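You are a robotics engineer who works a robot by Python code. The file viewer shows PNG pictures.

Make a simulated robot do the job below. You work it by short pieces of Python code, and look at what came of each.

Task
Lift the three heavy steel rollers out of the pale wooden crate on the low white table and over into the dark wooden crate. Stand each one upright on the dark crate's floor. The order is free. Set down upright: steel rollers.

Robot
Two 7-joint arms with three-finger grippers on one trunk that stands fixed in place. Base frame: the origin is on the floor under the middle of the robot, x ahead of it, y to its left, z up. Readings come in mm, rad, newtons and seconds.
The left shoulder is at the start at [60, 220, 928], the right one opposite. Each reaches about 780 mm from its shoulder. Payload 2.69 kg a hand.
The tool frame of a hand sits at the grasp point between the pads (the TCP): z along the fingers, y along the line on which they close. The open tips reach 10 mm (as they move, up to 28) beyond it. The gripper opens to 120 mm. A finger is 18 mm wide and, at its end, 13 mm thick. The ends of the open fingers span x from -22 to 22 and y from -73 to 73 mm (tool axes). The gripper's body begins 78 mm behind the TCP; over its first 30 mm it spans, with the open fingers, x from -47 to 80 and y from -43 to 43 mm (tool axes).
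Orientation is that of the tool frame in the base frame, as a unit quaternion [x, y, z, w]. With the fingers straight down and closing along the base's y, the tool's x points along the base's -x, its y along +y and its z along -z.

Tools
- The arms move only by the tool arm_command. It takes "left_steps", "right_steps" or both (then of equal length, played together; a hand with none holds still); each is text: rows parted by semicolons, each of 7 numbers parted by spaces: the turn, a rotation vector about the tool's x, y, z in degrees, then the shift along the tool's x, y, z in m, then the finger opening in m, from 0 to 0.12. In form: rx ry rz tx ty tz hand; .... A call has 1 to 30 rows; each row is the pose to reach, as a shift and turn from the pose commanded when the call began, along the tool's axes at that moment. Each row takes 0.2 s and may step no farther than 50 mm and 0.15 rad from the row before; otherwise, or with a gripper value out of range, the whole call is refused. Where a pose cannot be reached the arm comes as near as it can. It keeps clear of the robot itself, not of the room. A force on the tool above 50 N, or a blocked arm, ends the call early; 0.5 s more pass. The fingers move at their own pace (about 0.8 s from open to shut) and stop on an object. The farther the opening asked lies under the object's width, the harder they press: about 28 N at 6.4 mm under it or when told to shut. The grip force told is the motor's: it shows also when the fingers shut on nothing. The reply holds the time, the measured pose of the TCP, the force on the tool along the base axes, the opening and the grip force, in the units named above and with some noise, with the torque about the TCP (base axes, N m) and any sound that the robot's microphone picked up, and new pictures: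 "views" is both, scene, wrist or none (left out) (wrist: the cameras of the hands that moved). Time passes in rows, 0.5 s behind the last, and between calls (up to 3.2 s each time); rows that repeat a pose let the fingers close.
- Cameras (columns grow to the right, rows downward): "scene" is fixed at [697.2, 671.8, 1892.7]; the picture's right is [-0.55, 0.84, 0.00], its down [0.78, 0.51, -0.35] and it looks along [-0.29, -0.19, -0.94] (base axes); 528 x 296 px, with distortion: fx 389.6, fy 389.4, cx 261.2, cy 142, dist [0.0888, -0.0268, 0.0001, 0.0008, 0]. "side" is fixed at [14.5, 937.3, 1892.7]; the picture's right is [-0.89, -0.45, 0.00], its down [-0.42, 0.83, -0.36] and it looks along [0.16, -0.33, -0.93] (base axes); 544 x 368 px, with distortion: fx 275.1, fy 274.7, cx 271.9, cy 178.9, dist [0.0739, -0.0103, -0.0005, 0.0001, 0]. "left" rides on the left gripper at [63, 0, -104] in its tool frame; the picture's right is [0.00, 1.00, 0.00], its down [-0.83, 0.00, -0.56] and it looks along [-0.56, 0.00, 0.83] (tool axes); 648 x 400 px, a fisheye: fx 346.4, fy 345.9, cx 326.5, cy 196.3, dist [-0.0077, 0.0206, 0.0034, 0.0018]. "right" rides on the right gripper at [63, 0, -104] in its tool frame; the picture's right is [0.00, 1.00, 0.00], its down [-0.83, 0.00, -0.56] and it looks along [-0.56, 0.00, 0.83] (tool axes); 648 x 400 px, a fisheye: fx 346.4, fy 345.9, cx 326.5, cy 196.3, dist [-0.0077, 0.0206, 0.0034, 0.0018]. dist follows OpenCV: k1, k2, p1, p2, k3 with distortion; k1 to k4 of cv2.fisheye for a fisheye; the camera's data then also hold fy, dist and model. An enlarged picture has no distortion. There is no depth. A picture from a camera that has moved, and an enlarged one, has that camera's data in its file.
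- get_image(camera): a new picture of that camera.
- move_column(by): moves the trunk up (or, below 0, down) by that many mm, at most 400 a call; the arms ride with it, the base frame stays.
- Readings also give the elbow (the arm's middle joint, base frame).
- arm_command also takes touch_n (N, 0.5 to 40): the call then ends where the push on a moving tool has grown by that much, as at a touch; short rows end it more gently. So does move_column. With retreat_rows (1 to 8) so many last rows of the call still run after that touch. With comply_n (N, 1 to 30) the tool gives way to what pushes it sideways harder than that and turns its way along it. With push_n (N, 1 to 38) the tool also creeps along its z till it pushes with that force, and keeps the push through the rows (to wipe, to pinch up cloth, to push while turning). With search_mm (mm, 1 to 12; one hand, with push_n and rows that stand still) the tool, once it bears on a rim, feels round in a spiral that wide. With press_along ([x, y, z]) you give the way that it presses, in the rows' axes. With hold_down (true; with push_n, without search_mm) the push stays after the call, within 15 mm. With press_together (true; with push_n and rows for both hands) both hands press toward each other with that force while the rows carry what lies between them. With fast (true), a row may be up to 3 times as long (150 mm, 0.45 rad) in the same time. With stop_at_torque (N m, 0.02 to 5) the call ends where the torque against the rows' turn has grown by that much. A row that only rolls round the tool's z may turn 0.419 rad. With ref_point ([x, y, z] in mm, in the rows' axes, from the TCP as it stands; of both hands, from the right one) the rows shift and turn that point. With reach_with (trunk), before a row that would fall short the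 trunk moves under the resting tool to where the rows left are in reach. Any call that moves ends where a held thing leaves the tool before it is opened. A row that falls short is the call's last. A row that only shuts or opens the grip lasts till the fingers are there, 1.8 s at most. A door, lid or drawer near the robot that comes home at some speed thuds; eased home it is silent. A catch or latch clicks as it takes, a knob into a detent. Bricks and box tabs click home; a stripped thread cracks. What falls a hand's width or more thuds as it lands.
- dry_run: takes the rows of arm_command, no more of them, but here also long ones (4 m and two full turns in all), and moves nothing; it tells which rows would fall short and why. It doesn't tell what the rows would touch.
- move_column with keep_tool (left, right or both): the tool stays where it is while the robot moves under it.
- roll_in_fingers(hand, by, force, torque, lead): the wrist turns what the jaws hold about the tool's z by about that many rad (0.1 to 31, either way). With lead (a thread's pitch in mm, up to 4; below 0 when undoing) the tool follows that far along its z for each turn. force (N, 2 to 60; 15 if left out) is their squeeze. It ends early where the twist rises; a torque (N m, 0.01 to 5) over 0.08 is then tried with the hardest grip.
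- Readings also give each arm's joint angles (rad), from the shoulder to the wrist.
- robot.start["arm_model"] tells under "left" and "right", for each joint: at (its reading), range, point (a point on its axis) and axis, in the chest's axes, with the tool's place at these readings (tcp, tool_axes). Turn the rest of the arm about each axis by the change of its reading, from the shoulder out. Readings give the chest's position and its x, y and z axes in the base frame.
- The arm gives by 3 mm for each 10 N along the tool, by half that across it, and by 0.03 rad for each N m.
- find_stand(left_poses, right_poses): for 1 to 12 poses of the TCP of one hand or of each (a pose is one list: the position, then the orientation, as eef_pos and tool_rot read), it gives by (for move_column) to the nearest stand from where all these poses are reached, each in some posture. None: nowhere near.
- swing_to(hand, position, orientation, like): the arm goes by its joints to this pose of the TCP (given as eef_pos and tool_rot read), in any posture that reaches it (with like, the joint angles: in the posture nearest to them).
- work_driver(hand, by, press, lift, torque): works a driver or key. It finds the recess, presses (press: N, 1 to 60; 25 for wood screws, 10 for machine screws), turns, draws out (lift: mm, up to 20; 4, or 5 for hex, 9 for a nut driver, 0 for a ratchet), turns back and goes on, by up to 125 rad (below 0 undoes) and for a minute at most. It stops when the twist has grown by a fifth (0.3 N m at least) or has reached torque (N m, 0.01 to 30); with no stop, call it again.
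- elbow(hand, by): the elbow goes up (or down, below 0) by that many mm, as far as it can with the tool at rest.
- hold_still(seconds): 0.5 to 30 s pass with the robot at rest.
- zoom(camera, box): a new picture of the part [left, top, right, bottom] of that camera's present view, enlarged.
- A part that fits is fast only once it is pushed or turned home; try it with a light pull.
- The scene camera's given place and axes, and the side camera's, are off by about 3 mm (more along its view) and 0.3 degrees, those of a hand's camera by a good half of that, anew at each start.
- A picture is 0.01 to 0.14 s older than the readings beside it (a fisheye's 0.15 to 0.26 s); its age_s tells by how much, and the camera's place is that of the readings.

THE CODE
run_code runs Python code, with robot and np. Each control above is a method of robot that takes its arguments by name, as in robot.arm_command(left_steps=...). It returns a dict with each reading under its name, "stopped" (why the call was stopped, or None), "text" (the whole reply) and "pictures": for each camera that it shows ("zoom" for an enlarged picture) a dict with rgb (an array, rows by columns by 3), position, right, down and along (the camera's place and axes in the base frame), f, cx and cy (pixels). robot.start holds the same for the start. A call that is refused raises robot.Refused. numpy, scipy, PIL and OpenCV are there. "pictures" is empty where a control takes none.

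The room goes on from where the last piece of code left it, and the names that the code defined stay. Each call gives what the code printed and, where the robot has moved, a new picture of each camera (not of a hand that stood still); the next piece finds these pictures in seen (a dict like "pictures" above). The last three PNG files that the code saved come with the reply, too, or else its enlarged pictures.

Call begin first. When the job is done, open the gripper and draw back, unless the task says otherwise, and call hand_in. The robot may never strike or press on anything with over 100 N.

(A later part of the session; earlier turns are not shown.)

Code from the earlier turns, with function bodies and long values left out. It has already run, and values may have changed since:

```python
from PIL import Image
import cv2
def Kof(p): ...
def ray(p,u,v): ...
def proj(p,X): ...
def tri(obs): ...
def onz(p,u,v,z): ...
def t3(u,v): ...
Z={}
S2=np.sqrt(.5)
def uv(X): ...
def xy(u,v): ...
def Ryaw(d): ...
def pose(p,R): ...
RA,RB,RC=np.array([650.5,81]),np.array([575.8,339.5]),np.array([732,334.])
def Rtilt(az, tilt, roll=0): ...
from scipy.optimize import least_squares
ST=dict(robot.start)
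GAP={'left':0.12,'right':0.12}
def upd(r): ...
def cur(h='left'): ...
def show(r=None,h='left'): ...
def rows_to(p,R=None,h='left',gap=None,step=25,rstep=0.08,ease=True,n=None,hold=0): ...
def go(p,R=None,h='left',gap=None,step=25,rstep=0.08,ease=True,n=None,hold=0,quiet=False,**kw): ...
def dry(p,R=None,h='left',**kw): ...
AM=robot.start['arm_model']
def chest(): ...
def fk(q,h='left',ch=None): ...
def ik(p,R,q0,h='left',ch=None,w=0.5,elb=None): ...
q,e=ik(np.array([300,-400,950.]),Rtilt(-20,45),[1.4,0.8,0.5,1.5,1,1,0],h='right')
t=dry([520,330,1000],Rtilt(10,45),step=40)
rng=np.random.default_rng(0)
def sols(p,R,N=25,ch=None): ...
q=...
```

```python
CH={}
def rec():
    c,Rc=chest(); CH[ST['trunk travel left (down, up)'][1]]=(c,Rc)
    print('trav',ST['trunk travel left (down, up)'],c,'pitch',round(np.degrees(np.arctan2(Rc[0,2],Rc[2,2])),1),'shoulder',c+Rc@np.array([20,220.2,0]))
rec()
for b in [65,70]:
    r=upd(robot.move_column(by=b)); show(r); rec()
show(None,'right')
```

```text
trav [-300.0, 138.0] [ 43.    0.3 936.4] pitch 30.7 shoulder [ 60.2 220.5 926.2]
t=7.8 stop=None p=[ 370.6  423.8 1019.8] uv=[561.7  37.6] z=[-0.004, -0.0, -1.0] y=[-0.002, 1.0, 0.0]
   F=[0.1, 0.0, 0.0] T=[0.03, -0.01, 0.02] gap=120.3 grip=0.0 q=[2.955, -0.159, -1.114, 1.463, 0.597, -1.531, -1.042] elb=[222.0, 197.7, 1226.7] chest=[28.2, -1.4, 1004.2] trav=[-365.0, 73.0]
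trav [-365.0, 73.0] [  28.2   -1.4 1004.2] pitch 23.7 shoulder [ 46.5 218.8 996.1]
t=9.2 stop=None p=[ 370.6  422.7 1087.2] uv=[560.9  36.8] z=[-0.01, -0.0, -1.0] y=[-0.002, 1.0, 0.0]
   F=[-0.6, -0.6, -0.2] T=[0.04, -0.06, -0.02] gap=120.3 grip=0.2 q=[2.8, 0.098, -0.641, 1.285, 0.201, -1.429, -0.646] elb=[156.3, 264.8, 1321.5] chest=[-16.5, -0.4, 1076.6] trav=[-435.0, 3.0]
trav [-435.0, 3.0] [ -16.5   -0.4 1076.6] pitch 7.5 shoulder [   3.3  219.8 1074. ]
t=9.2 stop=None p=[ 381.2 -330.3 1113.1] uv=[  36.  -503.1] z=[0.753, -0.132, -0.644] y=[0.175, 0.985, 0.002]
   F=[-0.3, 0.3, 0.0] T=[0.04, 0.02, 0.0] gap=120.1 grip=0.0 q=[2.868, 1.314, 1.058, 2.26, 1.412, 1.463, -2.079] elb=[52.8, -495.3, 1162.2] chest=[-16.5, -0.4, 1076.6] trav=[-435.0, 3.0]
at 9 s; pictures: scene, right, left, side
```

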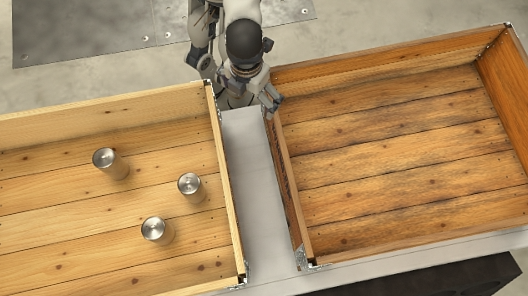

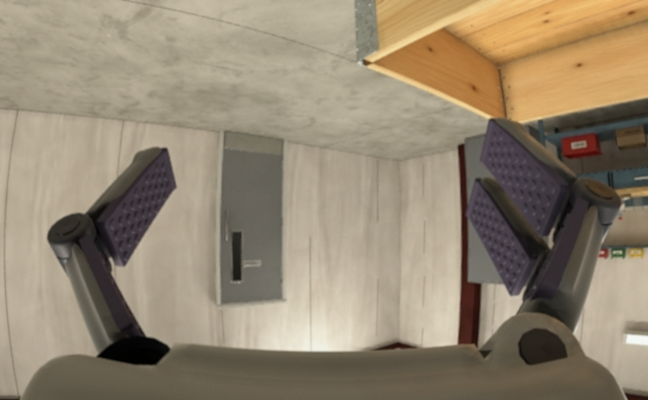

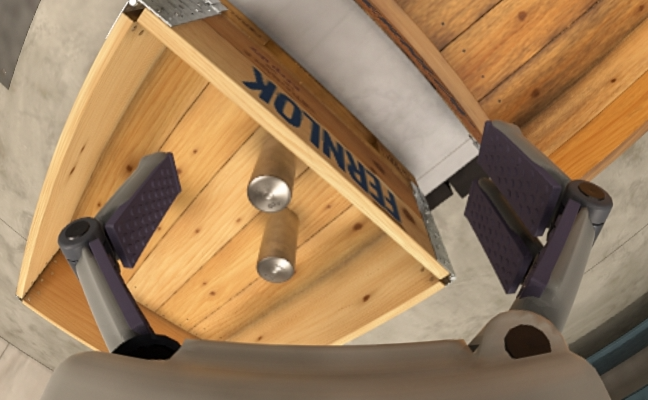

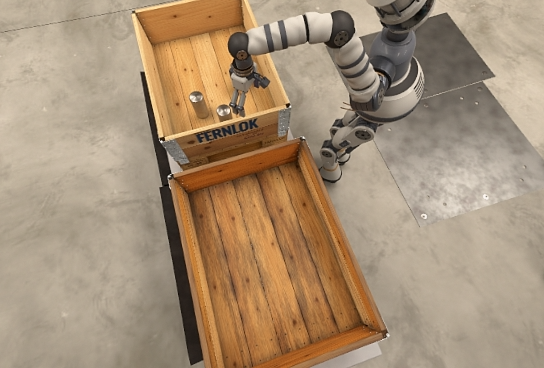

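```python
P1=dict(seen)
a=robot.zoom(camera='scene',box=[150,0,330,130])['pictures']['zoom']
b=robot.zoom(camera='side',box=[260,90,420,210])['pictures']['zoom']
Za,Zb=a,b
Image.fromarray(a['rgb']).resize((1056,592),Image.LANCZOS).save('za.png')
Image.fromarray(b['rgb']).resize((1088,736),Image.LANCZOS).save('zb.png')
Image.fromarray(P1['left']['rgb']).resize((1296,800),Image.LANCZOS).save('l.png')
```

```text
at 9 s; pictures: za.png, zb.png, l.png
```

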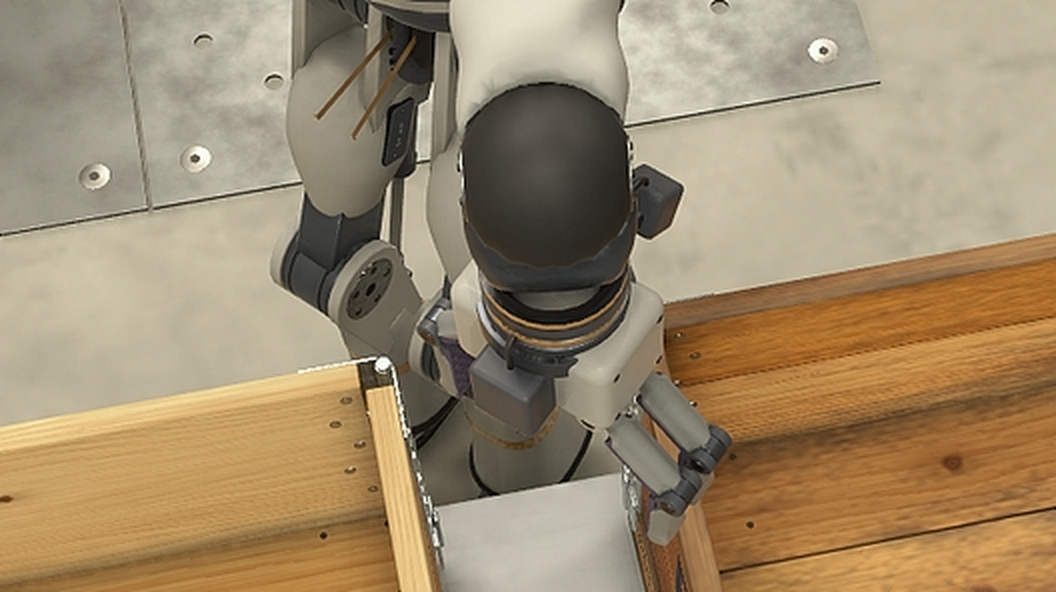

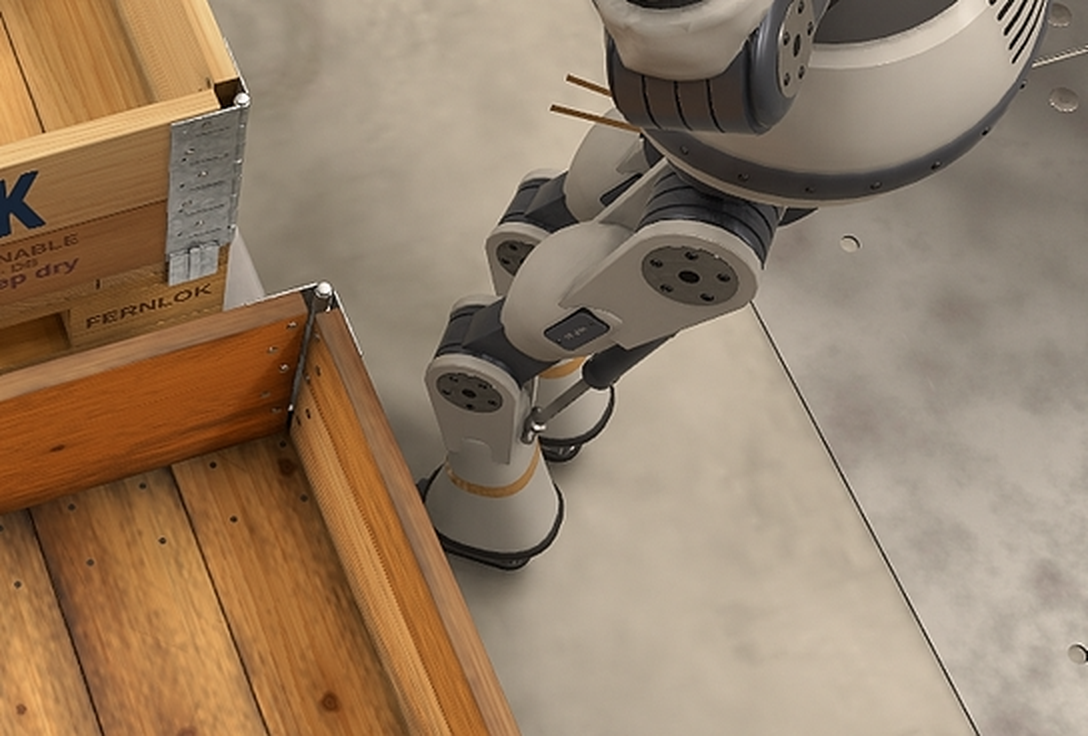

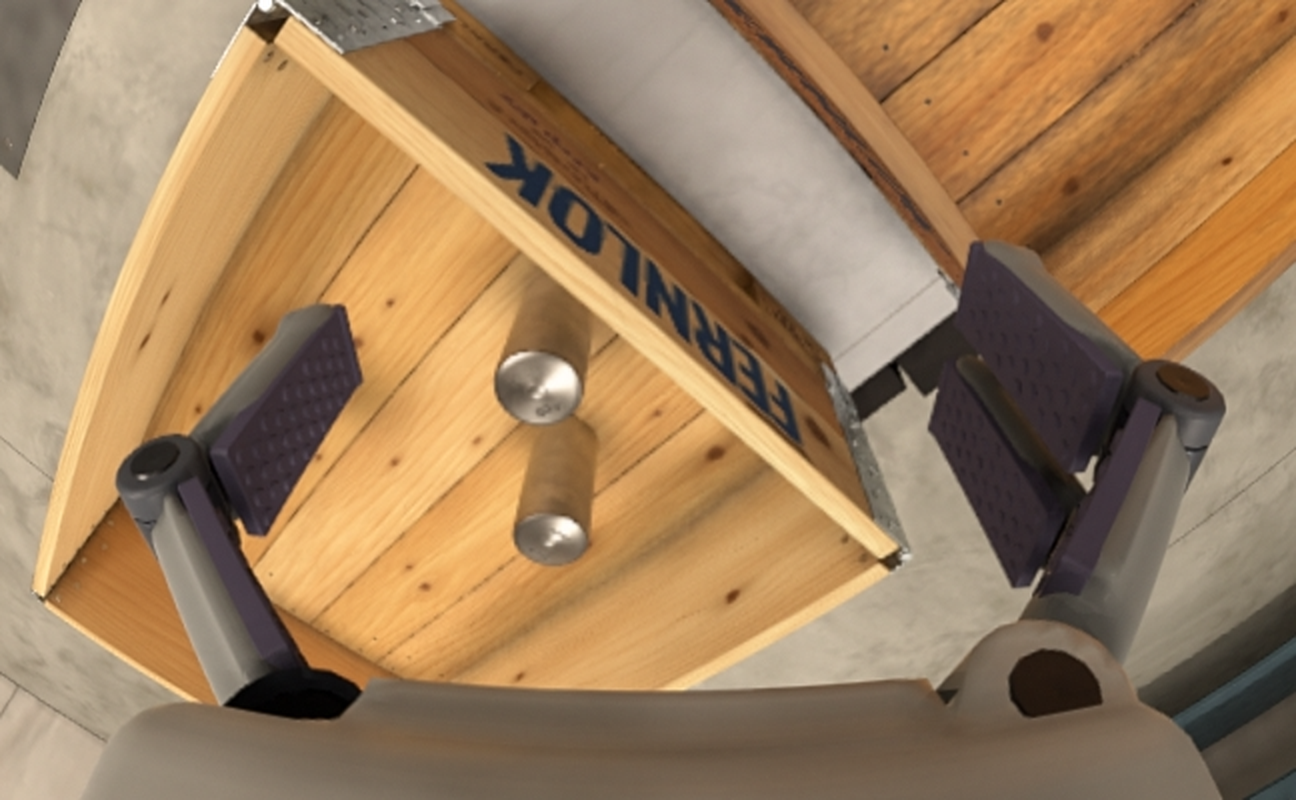

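```python
def t2(u,v): return ((u+.5)/2-.5,(v+.5)/2-.5)
print('right knee inner',tri([(Za,*t2(371,289)),(Zb,*t2(514,256))]))
X,e=tri([(Za,*t2(383,365)),(Zb,*t2(241,100)),(P1['left'],*t2(265,5))]);print('pin pale',X,uv(X),e)
X,e=tri([(Za,*t2(383,365)),(Zb,*t2(241,100))]);print('pin pale',X,uv(X),e)
X,e=tri([(Za,*t2(318,118)),(Zb,*t2(568,77))]);print('antenna',X,uv(X),e)
for z in [480,500,520]:
    X=onz(Za,*t2(520,490),z);print('table edge',X,uv(X))
for k,zz,px,lp in [('B',Z['B'],(452,234),(539,386)),('C',Z['C'],(456,234),(551,538))]:
    print(k,tri([(zz,*t2(*px)),(P1['left'],*t2(*lp))]))
# roller top height from known diameter / floor from bottom
for k,px in [('A',(460,226)),('B',(452,234)),('C',(456,234))]:
    for z in [780,790]: print(k,onz(Z[k],*t2(*px),z))
```

```text
right knee inner (array([ 74.4, -20.9, 431.2]), [0.8, 0.8])
pin pale [290.9 212.2 833.4] [355.7 -55.7] [2.6, 2.4, 4.9]
pin pale [288.7 210.8 833.8] [353.3 -55.1] [0.2, 0.2]
antenna [ 88.1 -18.5 707.2] [ 49.2 -75.4] [0.7, 0.7]
table edge [186.5 228.1 480. ] [293.1  29.4]
table edge [193.7 234.4 500. ] [302.7  28.8]
table edge [200.9 240.7 520. ] [312.2  28.1]
B (array([574.6, 339.7, 779.5]), [3.0, 3.0])
C (array([731.2, 334. , 776.4]), [3.1, 3.1])
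A [649.4  79.4 780. ]
A [649.8  84.7 790. ]
B [574.9 336.7 780. ]
B [576.  339.7 790. ]
C [731.4 331.8 780. ]
C [731.1 334.9 790. ]
at 9 s; pictures: none, as the robot has not moved
```

```python
RA,RB,RC=np.array([650,82.]),np.array([575.3,338.8]),np.array([731.4,333.3])
RgB=Rtilt(42,30)
tgt=[545,320,1090]
t=dry(tgt,RgB,step=40);print(t)
if t.startswith('every'):
    go(tgt,RgB,step=40)
    r=upd(robot.move_column(by=-135)); show(r); rec()
```

```text
every row is in reach
t=13.2 stop=None p=[ 543.7  322.3 1096.2] uv=[ 612.4 -156.6] z=[0.379, 0.334, -0.863] y=[-0.665, 0.747, -0.003]
   F=[-0.5, -0.3, 0.3] T=[0.0, 0.01, 0.01] gap=120.3 grip=0.1 q=[2.534, -0.309, -0.705, 1.124, 0.489, -1.04, 0.335] elb=[207.5, 149.1, 1271.2] chest=[-18.4, -0.2, 1076.8] trav=[-435.0, 3.0]
   >> ["left joints allow a turn about the tool's z of: [4.014, -0.873]"]
t=15.5 stop=None p=[564.8 322.1 838.4] uv=[ 627.1 -171.6] z=[0.182, 0.333, -0.925] y=[-0.652, 0.746, 0.14]
   F=[-1.0, 0.2, -0.8] T=[0.01, 0.0, 0.01] gap=120.3 grip=0.0 q=[2.859, -0.309, -0.574, 1.311, 0.372, -0.944, 0.358] elb=[281.1, 146.0, 1106.0] chest=[43.4, -0.6, 939.5] trav=[-300.0, 138.0]
   >> ['the left hand was carried 22.0 mm aside']
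trav [-300.0, 138.0] [ 43.4  -0.6 939.5] pitch 30.5 shoulder [ 60.6 219.6 929.4]
at 15 s; pictures: scene, right, left, side
```

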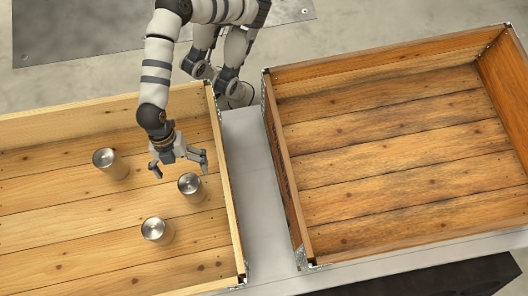

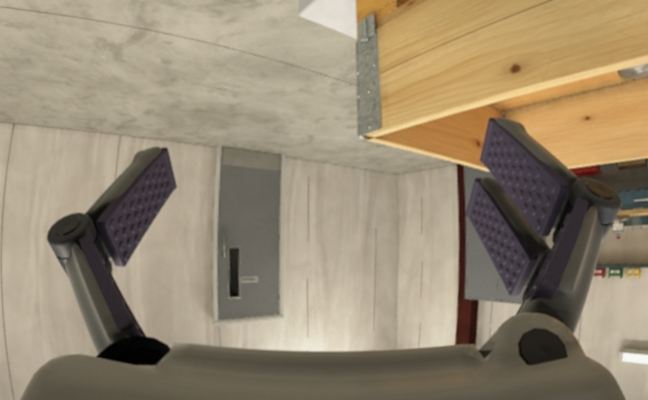

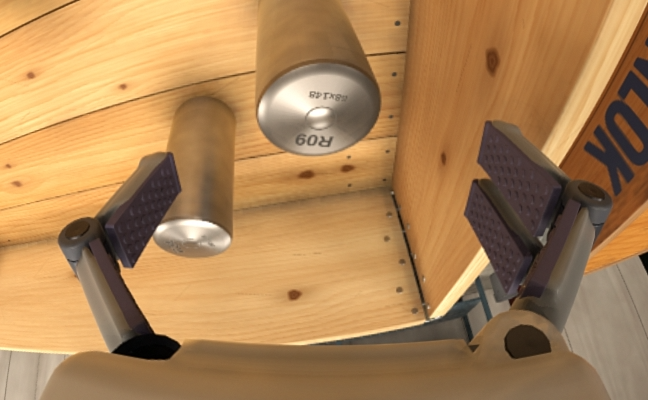

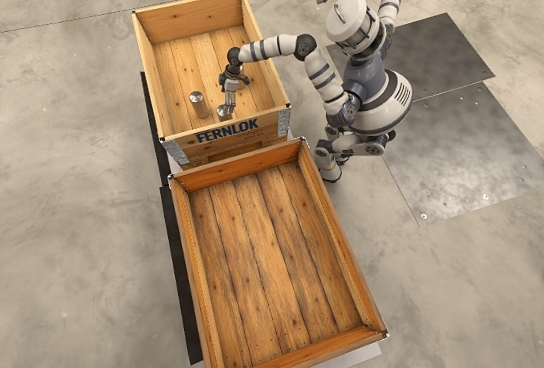

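```python
P2=dict(seen); L=P2['left']
print({a:b for a,b in L.items() if a!='rgb'})
def cyl_overlay(p,cs,scale=2,name='ov.png',crop=None,r=34,h=148,extra=None):
    im=cv2.resize(p['rgb'],None,fx=scale,fy=scale,interpolation=cv2.INTER_CUBIC).copy()
    a=np.linspace(0,2*np.pi,48,endpoint=False)
    for c in cs:
        for z,col in [(c[2],(255,0,0)),(c[2]-h,(0,0,255))]:
            px=proj(p,np.stack([c[0]+r*np.cos(a),c[1]+r*np.sin(a),z+0*a],1))
            for u,v in px:
                if abs(u)<5000 and abs(v)<5000: cv2.circle(im,(int(round((u+.5)*scale-.5)),int(round((v+.5)*scale-.5))),1,col,-1)
    if extra is not None:
        for u,v in proj(p,extra): cv2.circle(im,(int(round((u+.5)*scale-.5)),int(round((v+.5)*scale-.5))),2,(0,255,0),-1)
    if crop: im=im[crop[1]*scale:crop[3]*scale,crop[0]*scale:crop[2]*scale]
    Image.fromarray(im).save(name)
XB,e=tri([(Z['B'],*t2(452,234)),(L,320,119)]);print(XB,e)
XB2,e=tri([(P1['left'],*t2(539,386)),(L,320,119)]);print(XB2,e)
XC,e=tri([(Z['C'],*t2(456,234)),(L,192,238)]);print(XC,e)
cyl_overlay(L,[XB,XC],scale=3,crop=[120,0,450,300])
```

```text
{'position': array([499.4, 250.3, 915.3]), 'right': array([-0.6,  0.7,  0.1]), 'down': array([0.5, 0.3, 0.8]), 'along': array([ 0.6,  0.6, -0.6]), 'f': 346.4, 'cx': 326.5, 'cy': 196.3, 'fy': 345.9, 'dist': array([-0.,  0.,  0.,  0.]), 'model': 'fisheye', 'age_s': 0.183}
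[576.4 338.1 786.5] [1.0, 1.0]
[578.7 342.1 777.9] [3.3, 3.3]
[730.8 332.8 779.5] [1.2, 1.2]
at 15 s; pictures: ov.png
```

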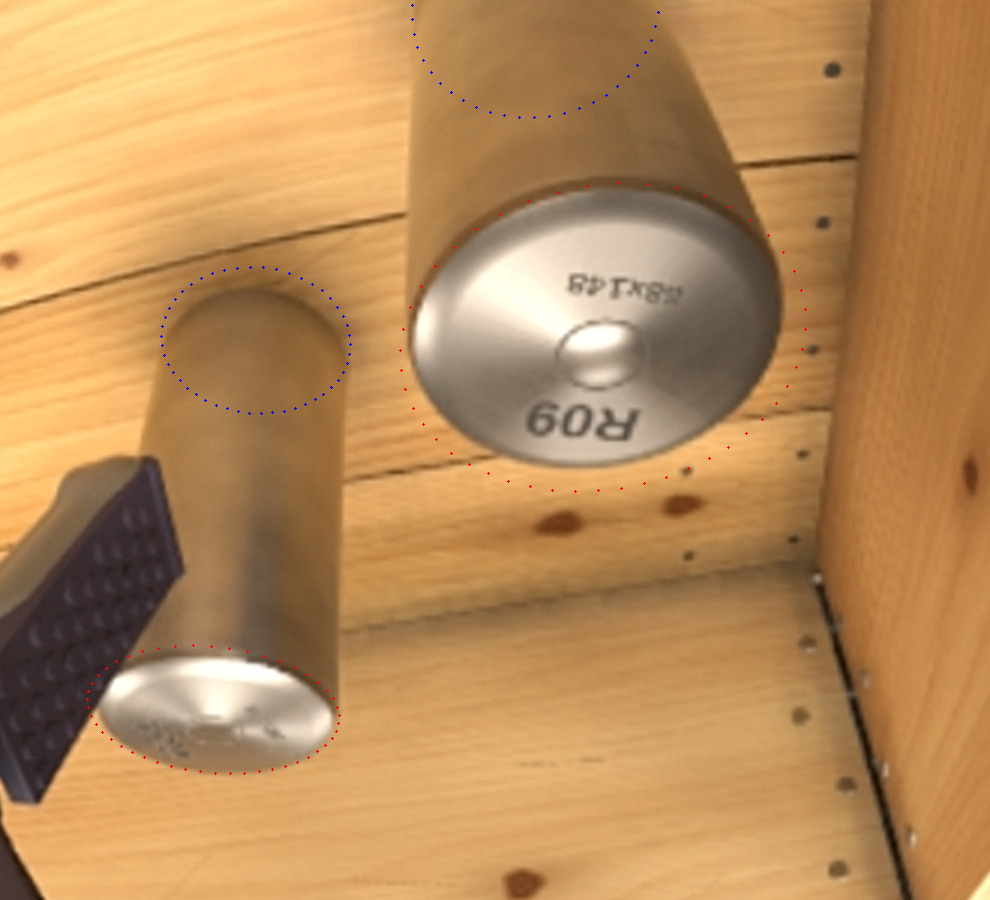

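```python
RB=np.array([576.3,338.3])
RgB=Rtilt(45,28)
print(dry([*RB,840],RgB)); print(dry([*RB,742],RgB))
go([*RB,840],RgB,gap=0.108,step=15,rstep=0.05,hold=2)
L=robot.get_image(camera='left')['pictures']['left'];P3=L
cyl_overlay(L,[[*RB,783],[*RC,781]],scale=2,r=33,h=140,extra=[cur()[0]])
```

```text
every row is in reach
every row is in reach
t=17.4 stop=None p=[576.3 336.8 839.4] uv=[ 645.7 -169.4] z=[0.327, 0.333, -0.885] y=[-0.707, 0.707, 0.005]
   F=[-0.1, 0.1, -0.3] T=[0.02, -0.01, 0.01] gap=108.0 grip=0.0 q=[2.909, -0.297, -0.559, 1.443, 0.447, -0.714, 0.368] elb=[271.1, 148.5, 1116.5] chest=[43.3, -0.6, 939.5] trav=[-300.0, 138.0]
   >> ["left joints allow a turn about the tool's z of: [3.491, -2.793]"]
at 17 s; pictures: scene, left, side, ov.png
```

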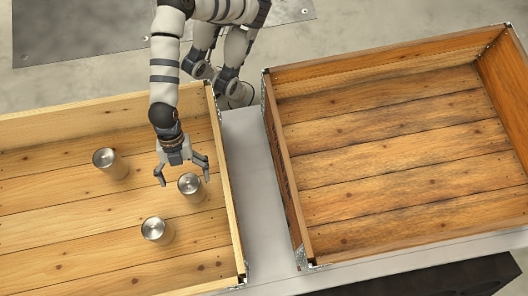

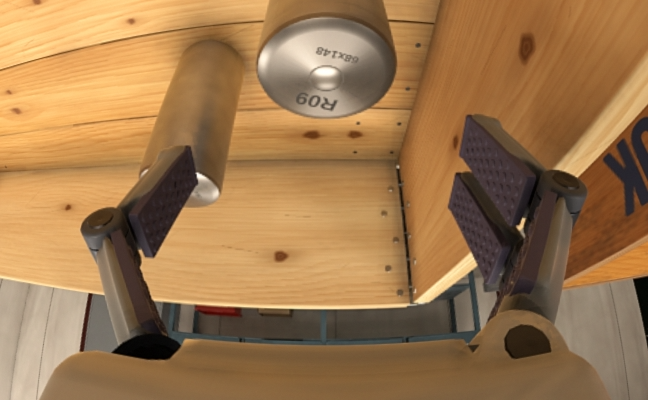

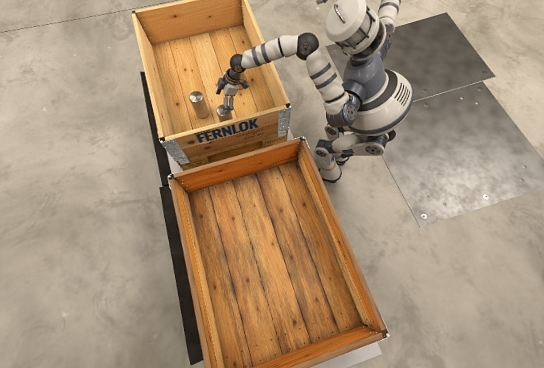

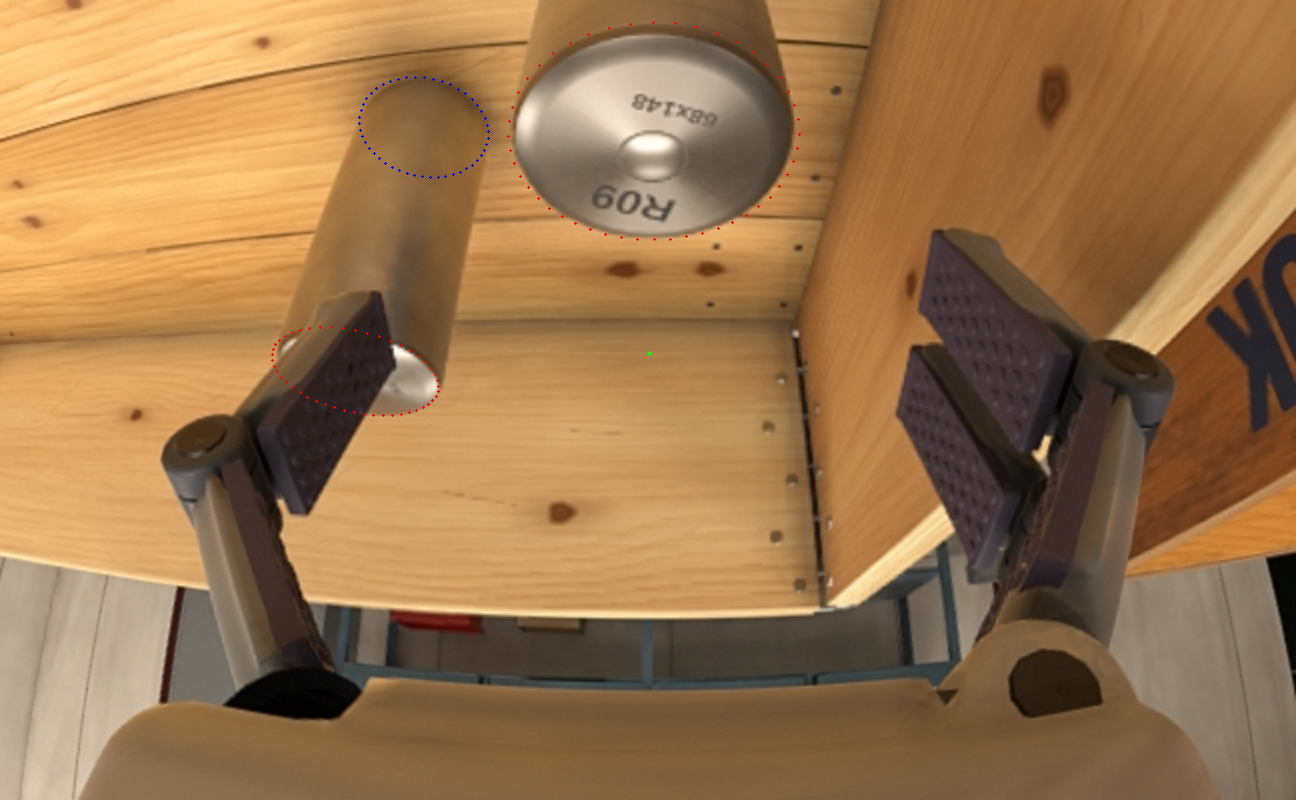

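```python
def rows_path(wps,h='left',gap=None):
    p0,R0=cur(h); gap=GAP[h] if gap is None else gap
    out=[]
    for p,R in wps:
        d=R0.inv().apply(np.array(p,float)-p0); rv=(R0.inv()*R).as_rotvec()
        out.append(' '.join(f'{a:.5f}' for a in [*np.degrees(rv),*(d/1000),gap]))
    return '; '.join(out)
def dryp(wps): return robot.dry_run(left_steps=rows_path(wps))['text']
DB=xy(560,520); DA=xy(540,300); DC=xy(700,320)
print(DB,DA,DC)
print(dryp([([*RB,742],RgB),([*(RB+[-10,-25]),860],RgB),([*(RB+[-30,-25]),985],RgB),([440,480,985],Rtilt(55,28)),([250,640,985],Rtilt(75,28)),([*DB,985],Rtilt(90,28)),([*DB,742],Rtilt(90,28))]))
go([*RB,790],RgB,step=15,touch_n=5)
L=robot.get_image(camera='left')['pictures']['left'];P4=L
print(tri([(P3,326,78)]+[(Z['B'],*t2(452,234))]))
```

```text
[ 28.3 763.7] [169.7 594. ] [268.7 721.2]
left hand would fall short: row 3, 4, 5, 6, 7 (row 3: the arm would meet the robot's body; short by 120.0 mm and 0.0 rad; another posture of the arm reaches the last pose; with reach_with the robot looks for a place from which the rows are in reach)
t=19.9 stop=None p=[575.6 339.5 792.2] uv=[ 647.1 -166.9] z=[0.335, 0.336, -0.88] y=[-0.708, 0.706, 0.0]
   F=[-0.8, 0.5, -0.1] T=[-0.01, -0.02, -0.01] gap=108.0 grip=0.1 q=[2.838, -0.291, -0.524, 1.506, 0.471, -0.569, 0.368] elb=[285.1, 150.0, 1101.7] chest=[43.3, -0.6, 939.5] trav=[-300.0, 138.0]
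   >> ["left joints allow a turn about the tool's z of: [4.363, -2.793]"]
(array([576. , 338.5, 786.8]), [0.5, 0.5])
at 20 s; pictures: scene, left, side
```

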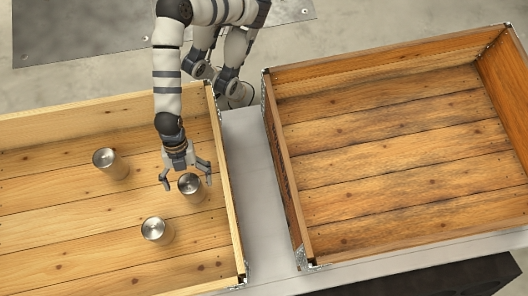

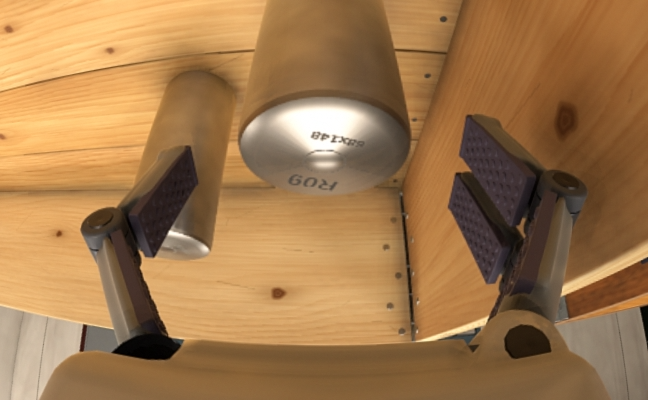

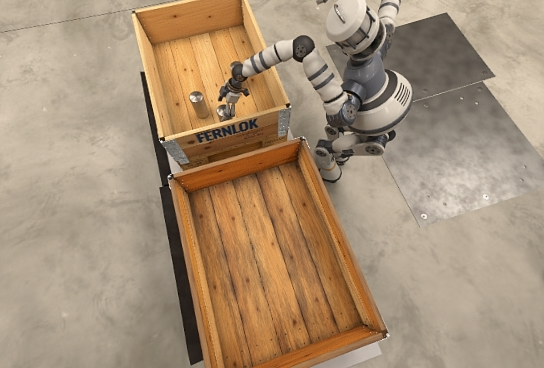

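```python
go([*RB,850],RgB,step=25,quiet=True)
r=upd(robot.move_column(by=100,keep_tool='left')); show(r); rec()
print(dryp([([*RB,742],RgB),([*(RB+[-10,-15]),860],RgB),([*(RB+[-20,-15]),985],RgB),([440,480,985],Rtilt(55,28)),([250,640,985],Rtilt(75,28)),([*DB,985],Rtilt(90,28)),([*DB,742],Rtilt(90,28))]))
```

```text
t=23.3 stop=None p=[575.8 338.8 846.4] uv=[ 646.7 -167.6] z=[0.327, 0.331, -0.885] y=[-0.708, 0.706, 0.002]
   F=[0.4, 0.5, 0.6] T=[0.02, 0.04, 0.02] gap=108.0 grip=0.0 q=[2.426, -0.244, -0.527, 1.328, 0.443, -0.555, 0.45] elb=[288.1, 164.2, 1166.2] chest=[11.8, -1.4, 1043.1] trav=[-400.0, 38.0]
trav [-400.0, 38.0] [  11.8   -1.4 1043.1] pitch 17.3 shoulder [  30.9  218.8 1037.1]
every row is in reach
at 23 s; pictures: scene, right, left, side
```

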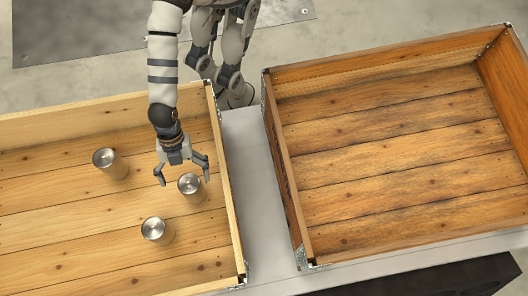

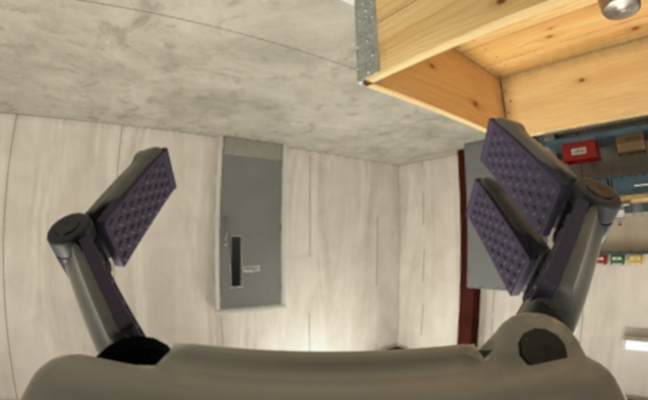

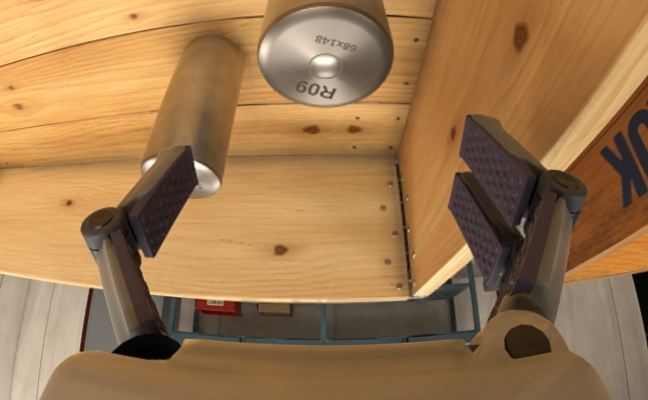

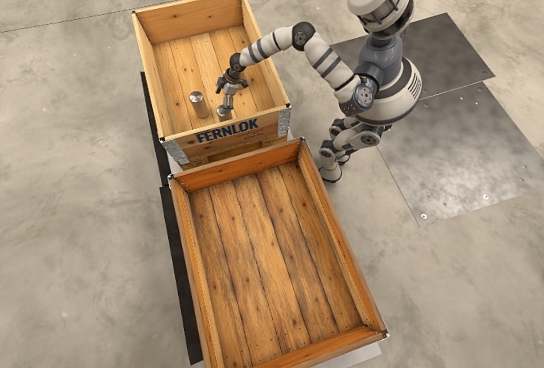

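```python
go([*RB,800],RgB,step=20,quiet=True)
r=go([*RB,743],RgB,step=12,touch_n=5)
L=robot.get_image(camera='left')['pictures']['left'];P5=L
cyl_overlay(L,[[*RB,784]],scale=2,r=32,h=140,extra=[cur()[0]])
```

```text
t=27.5 stop=None p=[577.7 339.1 742.7] uv=[ 648.3 -168.7] z=[0.335, 0.333, -0.881] y=[-0.706, 0.709, 0.0]
   F=[0.1, -0.4, -0.5] T=[0.0, 0.03, -0.01] gap=108.0 grip=0.0 q=[2.187, -0.216, -0.51, 1.262, 0.466, -0.377, 0.499] elb=[313.2, 169.0, 1101.9] chest=[11.4, -1.4, 1043.1] trav=[-400.0, 38.0]
   >> ["left joints allow a turn about the tool's z of: [4.538, -2.443]"]
at 28 s; pictures: scene, left, side, ov.png
```

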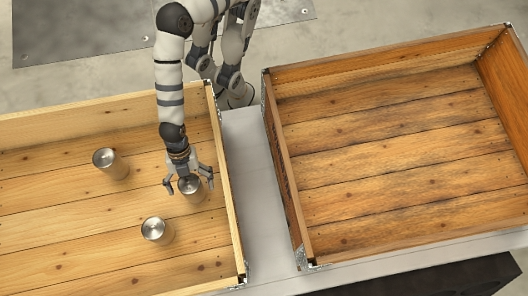

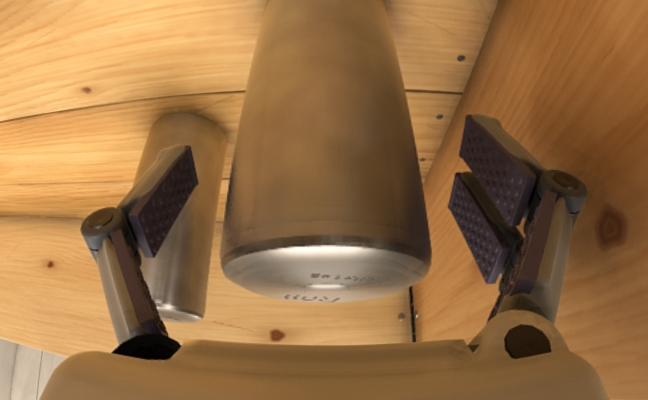

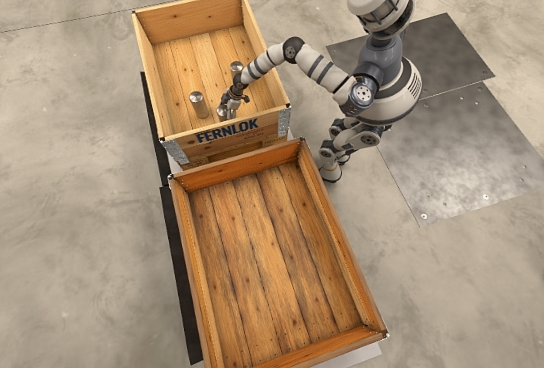

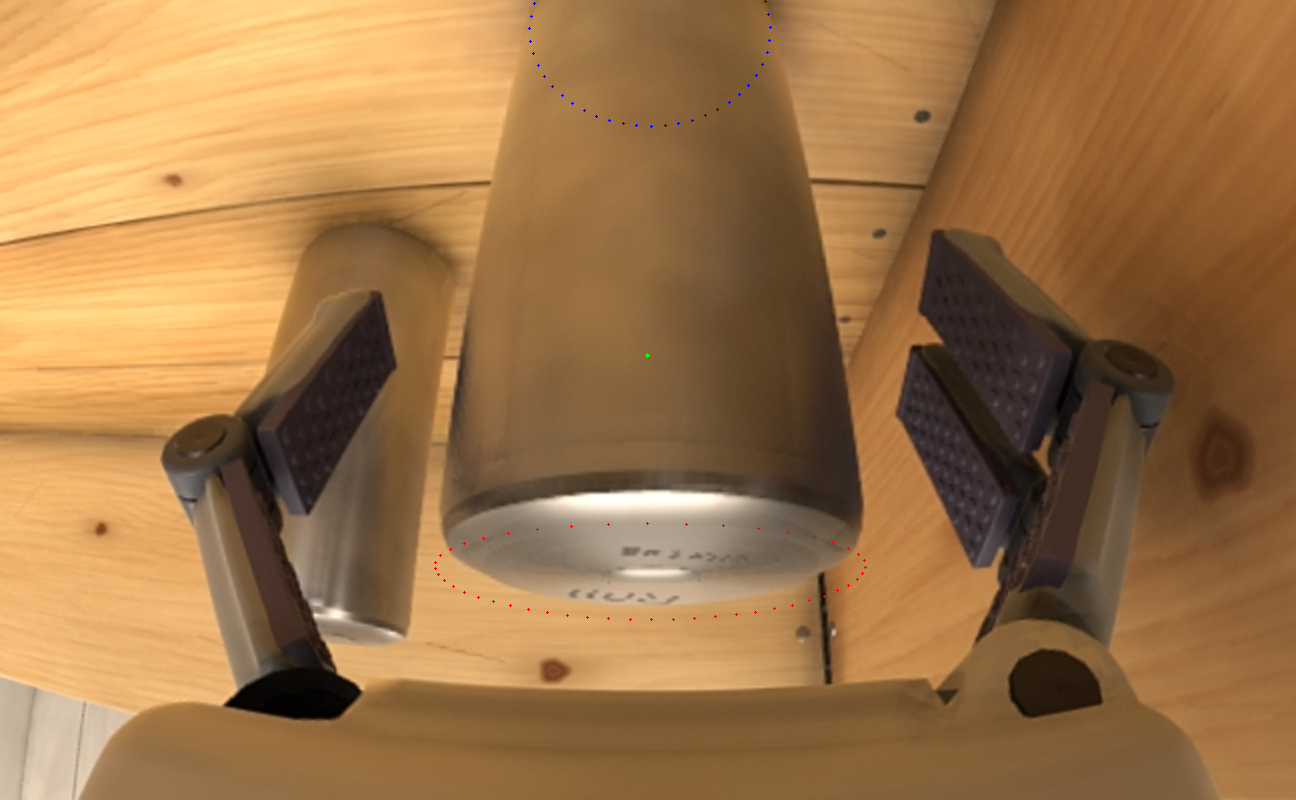

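```python
def grip(gaps,h='left'):
    r=upd(robot.arm_command(**{h+'_steps':'; '.join(f'0 0 0 0 0 0 {g:.4f}' for g in gaps)})); GAP[h]=gaps[-1]; show(r,h); return r
def rel(d,h='left',**kw): 
    p,R=cur(h); return go(p+np.array(d,float),None,h,**kw)
def still(s=1.0):
    r=upd(robot.hold_still(seconds=s)); show(r); return r
still(0.6)
grip([0.09,0.08,0.072,0.066,0.06,0.05,0,0,0])
pG=cur()[0].copy()
for i in range(4):
    rel([0,0,3],n=2,hold=3)
    if ST['left_contact_force'][2]<-28 or ST['stopped']: break
```

```text
t=28.1 stop=None p=[577.7 339.2 742.6] uv=[ 648.3 -168.6] z=[0.335, 0.333, -0.881] y=[-0.706, 0.709, 0.0]
   F=[0.1, -0.2, -0.3] T=[0.0, 0.0, 0.02] gap=108.0 grip=0.0 q=[2.187, -0.216, -0.51, 1.262, 0.466, -0.377, 0.499] elb=[313.2, 169.0, 1101.9] chest=[11.5, -1.4, 1043.1] trav=[-400.0, 38.0]
t=31.3 stop=None p=[577.7 339.2 742.6] uv=[ 648.3 -168.6] z=[0.335, 0.333, -0.881] y=[-0.706, 0.709, 0.0]
   F=[-0.2, 0.7, 0.4] T=[0.01, -0.04, 0.01] gap=67.5 grip=27.6 q=[2.189, -0.216, -0.508, 1.262, 0.466, -0.375, 0.497] elb=[313.2, 169.0, 1101.9] chest=[11.4, -1.4, 1043.1] trav=[-400.0, 38.0]
   >> ["left joints allow a turn about the tool's z of: [4.538, -2.443]"]
t=32.4 stop=None p=[577.8 339.2 742.6] uv=[ 648.4 -168.7] z=[0.33, 0.334, -0.883] y=[-0.707, 0.707, 0.003]
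   F=[-1.5, -1.5, -9.6] T=[0.03, 0.12, 0.18] gap=67.5 grip=27.2 q=[2.19, -0.215, -0.506, 1.264, 0.466, -0.377, 0.497] elb=[312.3, 174.5, 1099.7] chest=[12.1, -1.1, 1043.0] trav=[-400.0, 38.0]
   >> ["left joints allow a turn about the tool's z of: [4.538, -2.443]"]
t=33.5 stop=None p=[577.8 339.3 742.7] uv=[ 648.5 -168.6] z=[0.328, 0.331, -0.885] y=[-0.707, 0.707, 0.003]
   F=[-0.9, -2.2, -17.2] T=[-0.08, 0.04, 0.0] gap=67.5 grip=27.4 q=[2.192, -0.213, -0.506, 1.264, 0.464, -0.38, 0.496] elb=[312.3, 174.5, 1099.7] chest=[13.4, 0.1, 1041.3] trav=[-400.0, 38.0]
   >> ["left joints allow a turn about the tool's z of: [4.538, -2.269]"]
t=34.6 stop=None p=[577.9 339.3 742.8] uv=[ 648.6 -168.7] z=[0.326, 0.33, -0.886] y=[-0.706, 0.708, 0.004]
   F=[-0.2, -3.5, -23.4] T=[-0.02, 0.04, -0.02] gap=67.5 grip=27.6 q=[2.194, -0.213, -0.506, 1.262, 0.464, -0.386, 0.496] elb=[312.3, 174.5, 1099.7] chest=[13.9, 0.3, 1041.3] trav=[-400.0, 38.0]
   >> ["left joints allow a turn about the tool's z of: [4.538, -2.269]"]
t=35.7 stop=None p=[577.9 340.  745.8] uv=[ 649.1 -168.2] z=[0.327, 0.332, -0.885] y=[-0.706, 0.708, 0.005]
   F=[1.6, -2.7, -25.3] T=[0.02, 0.08, -0.04] gap=67.5 grip=27.1 q=[2.199, -0.215, -0.508, 1.264, 0.463, -0.389, 0.494] elb=[310.1, 171.2, 1104.4] chest=[13.6, 1.2, 1041.9] trav=[-400.0, 38.0]
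   >> ["left joints allow a turn about the tool's z of: [4.538, -2.094]"]
at 36 s; pictures: scene, left, side
```

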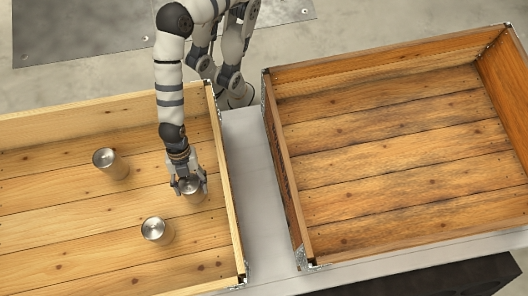

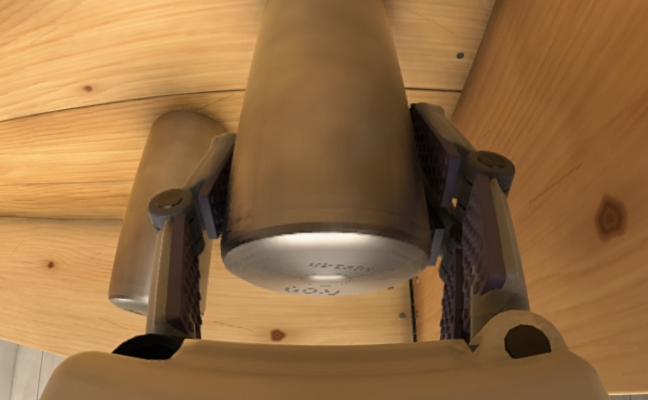

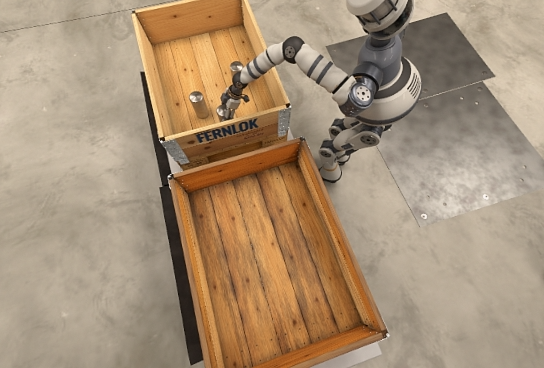

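```python
still(1.0)
La=robot.get_image(camera='left')['pictures']['left']
Sa=robot.zoom(camera='scene',box=[150,160,230,205])['pictures']['zoom']
rel([0,0,4],n=3,hold=3)
still(1.0)
Lb=robot.get_image(camera='left')['pictures']['left']
Sb=robot.zoom(camera='scene',box=[150,160,230,205])['pictures']['zoom']
Image.fromarray(np.hstack([x['rgb'][:340,190:460] for x in (P5,La,Lb)])).resize((1620,680),Image.LANCZOS).save('cmp.png')
Image.fromarray(np.hstack([Sa['rgb'],Sb['rgb']])).save('cmp2.png')
```

```text
t=36.7 stop=None p=[577.9 340.  745.8] uv=[ 649.1 -168.2] z=[0.327, 0.333, -0.885] y=[-0.707, 0.707, 0.005]
   F=[0.3, -3.6, -24.2] T=[0.01, 0.04, -0.05] gap=67.5 grip=27.0 q=[2.199, -0.215, -0.508, 1.265, 0.463, -0.387, 0.494] elb=[310.1, 171.2, 1104.4] chest=[13.6, 1.2, 1041.8] trav=[-400.0, 38.0]
t=38.0 stop=None p=[577.4 340.1 750.4] uv=[ 648.8 -167.8] z=[0.329, 0.333, -0.884] y=[-0.706, 0.708, 0.004]
   F=[-0.8, -3.1, -26.9] T=[0.01, 0.07, -0.07] gap=67.5 grip=26.7 q=[2.21, -0.215, -0.506, 1.269, 0.459, -0.391, 0.49] elb=[311.8, 170.5, 1108.0] chest=[13.6, 1.3, 1041.8] trav=[-400.0, 38.0]
   >> ["left joints allow a turn about the tool's z of: [4.538, -2.094]"]
t=39.0 stop=None p=[577.4 340.1 750.6] uv=[ 648.8 -167.8] z=[0.329, 0.333, -0.884] y=[-0.706, 0.708, 0.004]
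   F=[-0.3, -3.3, -25.2] T=[-0.01, 0.08, -0.09] gap=67.5 grip=27.4 q=[2.211, -0.215, -0.506, 1.271, 0.461, -0.391, 0.49] elb=[311.8, 170.5, 1108.0] chest=[13.6, 1.2, 1041.8] trav=[-400.0, 38.0]
at 39 s; pictures: scene, left, side, cmp.png, cmp2.png
```

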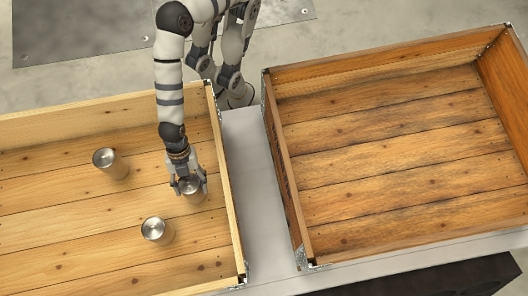

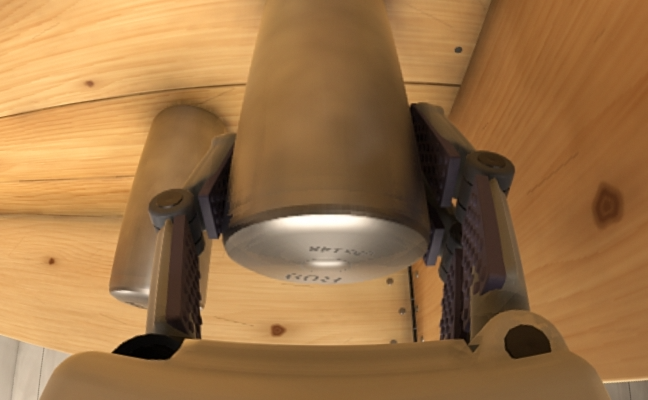

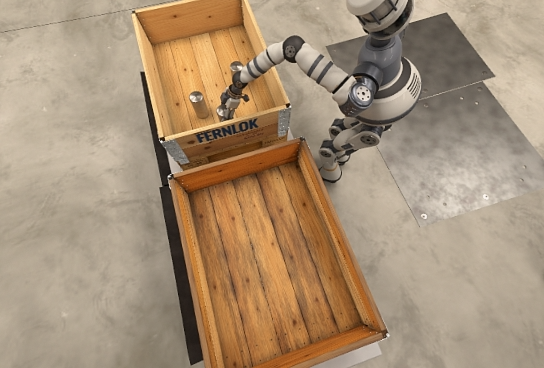

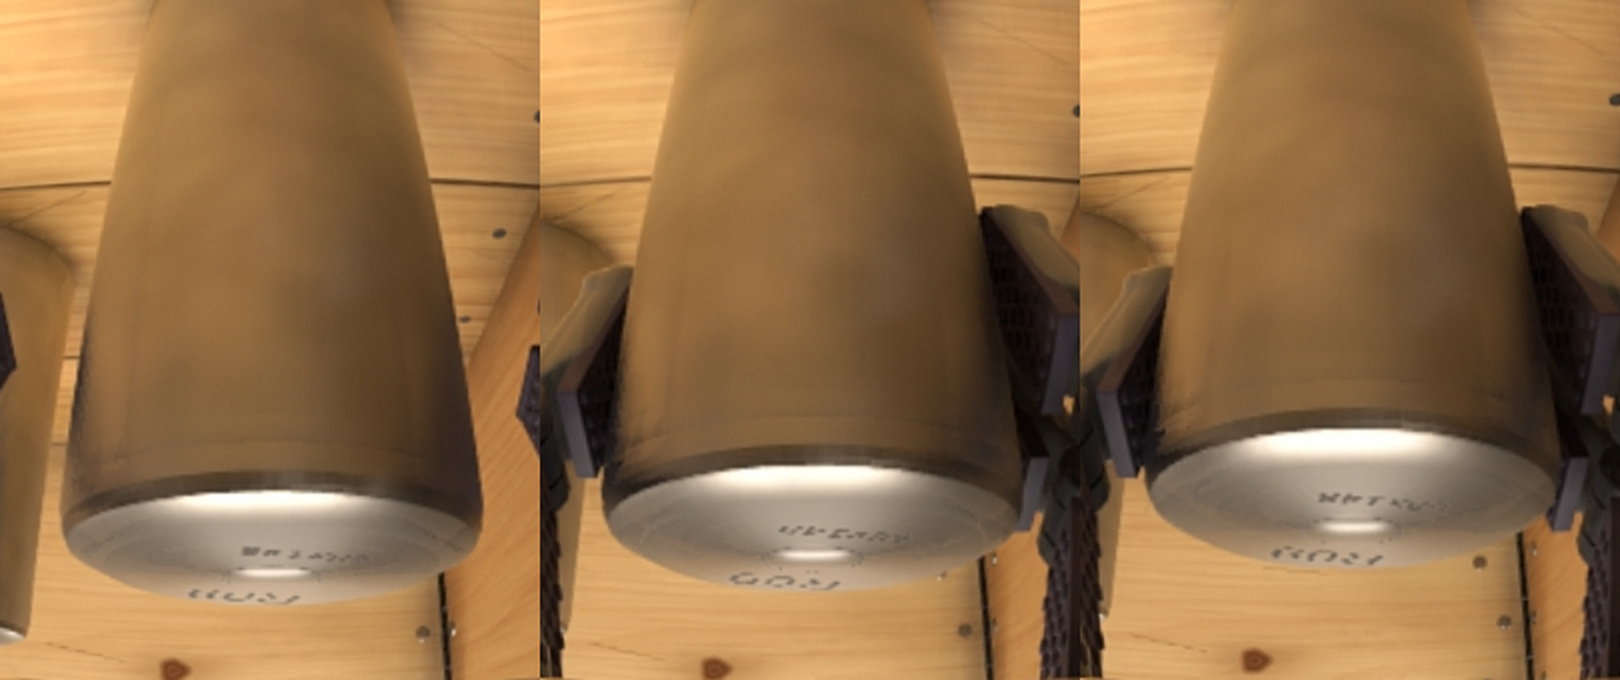

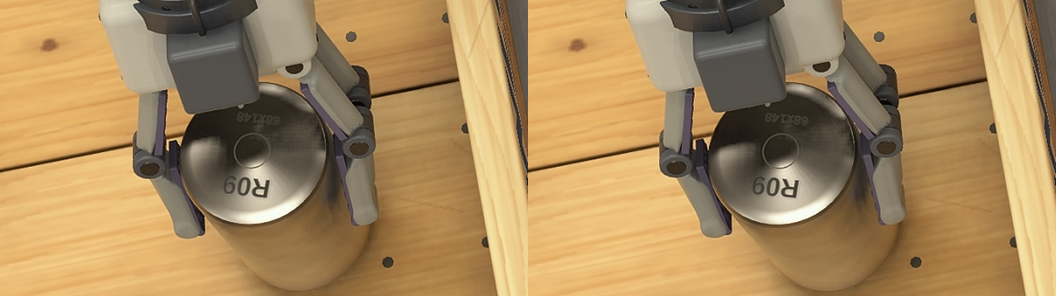

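```python
rel([0,0,-8.5],n=4,hold=3)
U=np.array([S2,S2,0]);V=np.array([-S2,S2,0])
log=[]
def meas(tag):
    r=upd(robot.hold_still(seconds=1.0)); p,R=cur(); F=np.array(ST['left_contact_force']);T=np.array(ST['left_wrist_torque'])
    log.append((p,F,T)); print(tag,'uv',uv(p),'z',p[2],'Fu %.1f Fv %.1f Fz %.1f Tv %.2f Tu %.2f'%(F@U,F@V,F[2],T@V,T@U))
meas('0')
for i in range(4):
    rel(U*2.5+[0,0,0.4],n=2,hold=1,quiet=True); meas('+')
Lc=robot.get_image(camera='left')['pictures']['left']
```

```text
t=40.5 stop=None p=[577.4 340.  750.6] uv=[ 648.7 -167.9] z=[0.331, 0.333, -0.883] y=[-0.704, 0.71, 0.004]
   F=[-5.2, -3.5, -5.9] T=[-0.04, 0.26, -0.04] gap=67.5 grip=26.7 q=[2.203, -0.215, -0.511, 1.262, 0.459, -0.391, 0.496] elb=[308.3, 173.6, 1106.5] chest=[10.8, 0.4, 1042.2] trav=[-400.0, 38.0]
   >> ["left joints allow a turn about the tool's z of: [4.538, -2.269]"]
0 uv [ 648.7 -167.9] z 750.6 Fu -5.0 Fv 0.1 Fz -7.2 Tv 0.15 Tu 0.13
+ uv [ 649.  -167.9] z 750.7 Fu -9.6 Fv 1.3 Fz -10.4 Tv 0.25 Tu 0.11
+ uv [ 652.7 -167.7] z 750.5 Fu -7.7 Fv -0.8 Fz -10.1 Tv 0.18 Tu 0.09
+ uv [ 655.6 -168.7] z 751.5 Fu -6.0 Fv -3.3 Fz -9.7 Tv 0.20 Tu 0.28
+ uv [ 657.8 -169.5] z 751.9 Fu -7.3 Fv -3.6 Fz -11.0 Tv 0.25 Tu 0.37
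at 49 s; pictures: scene, left, side
```

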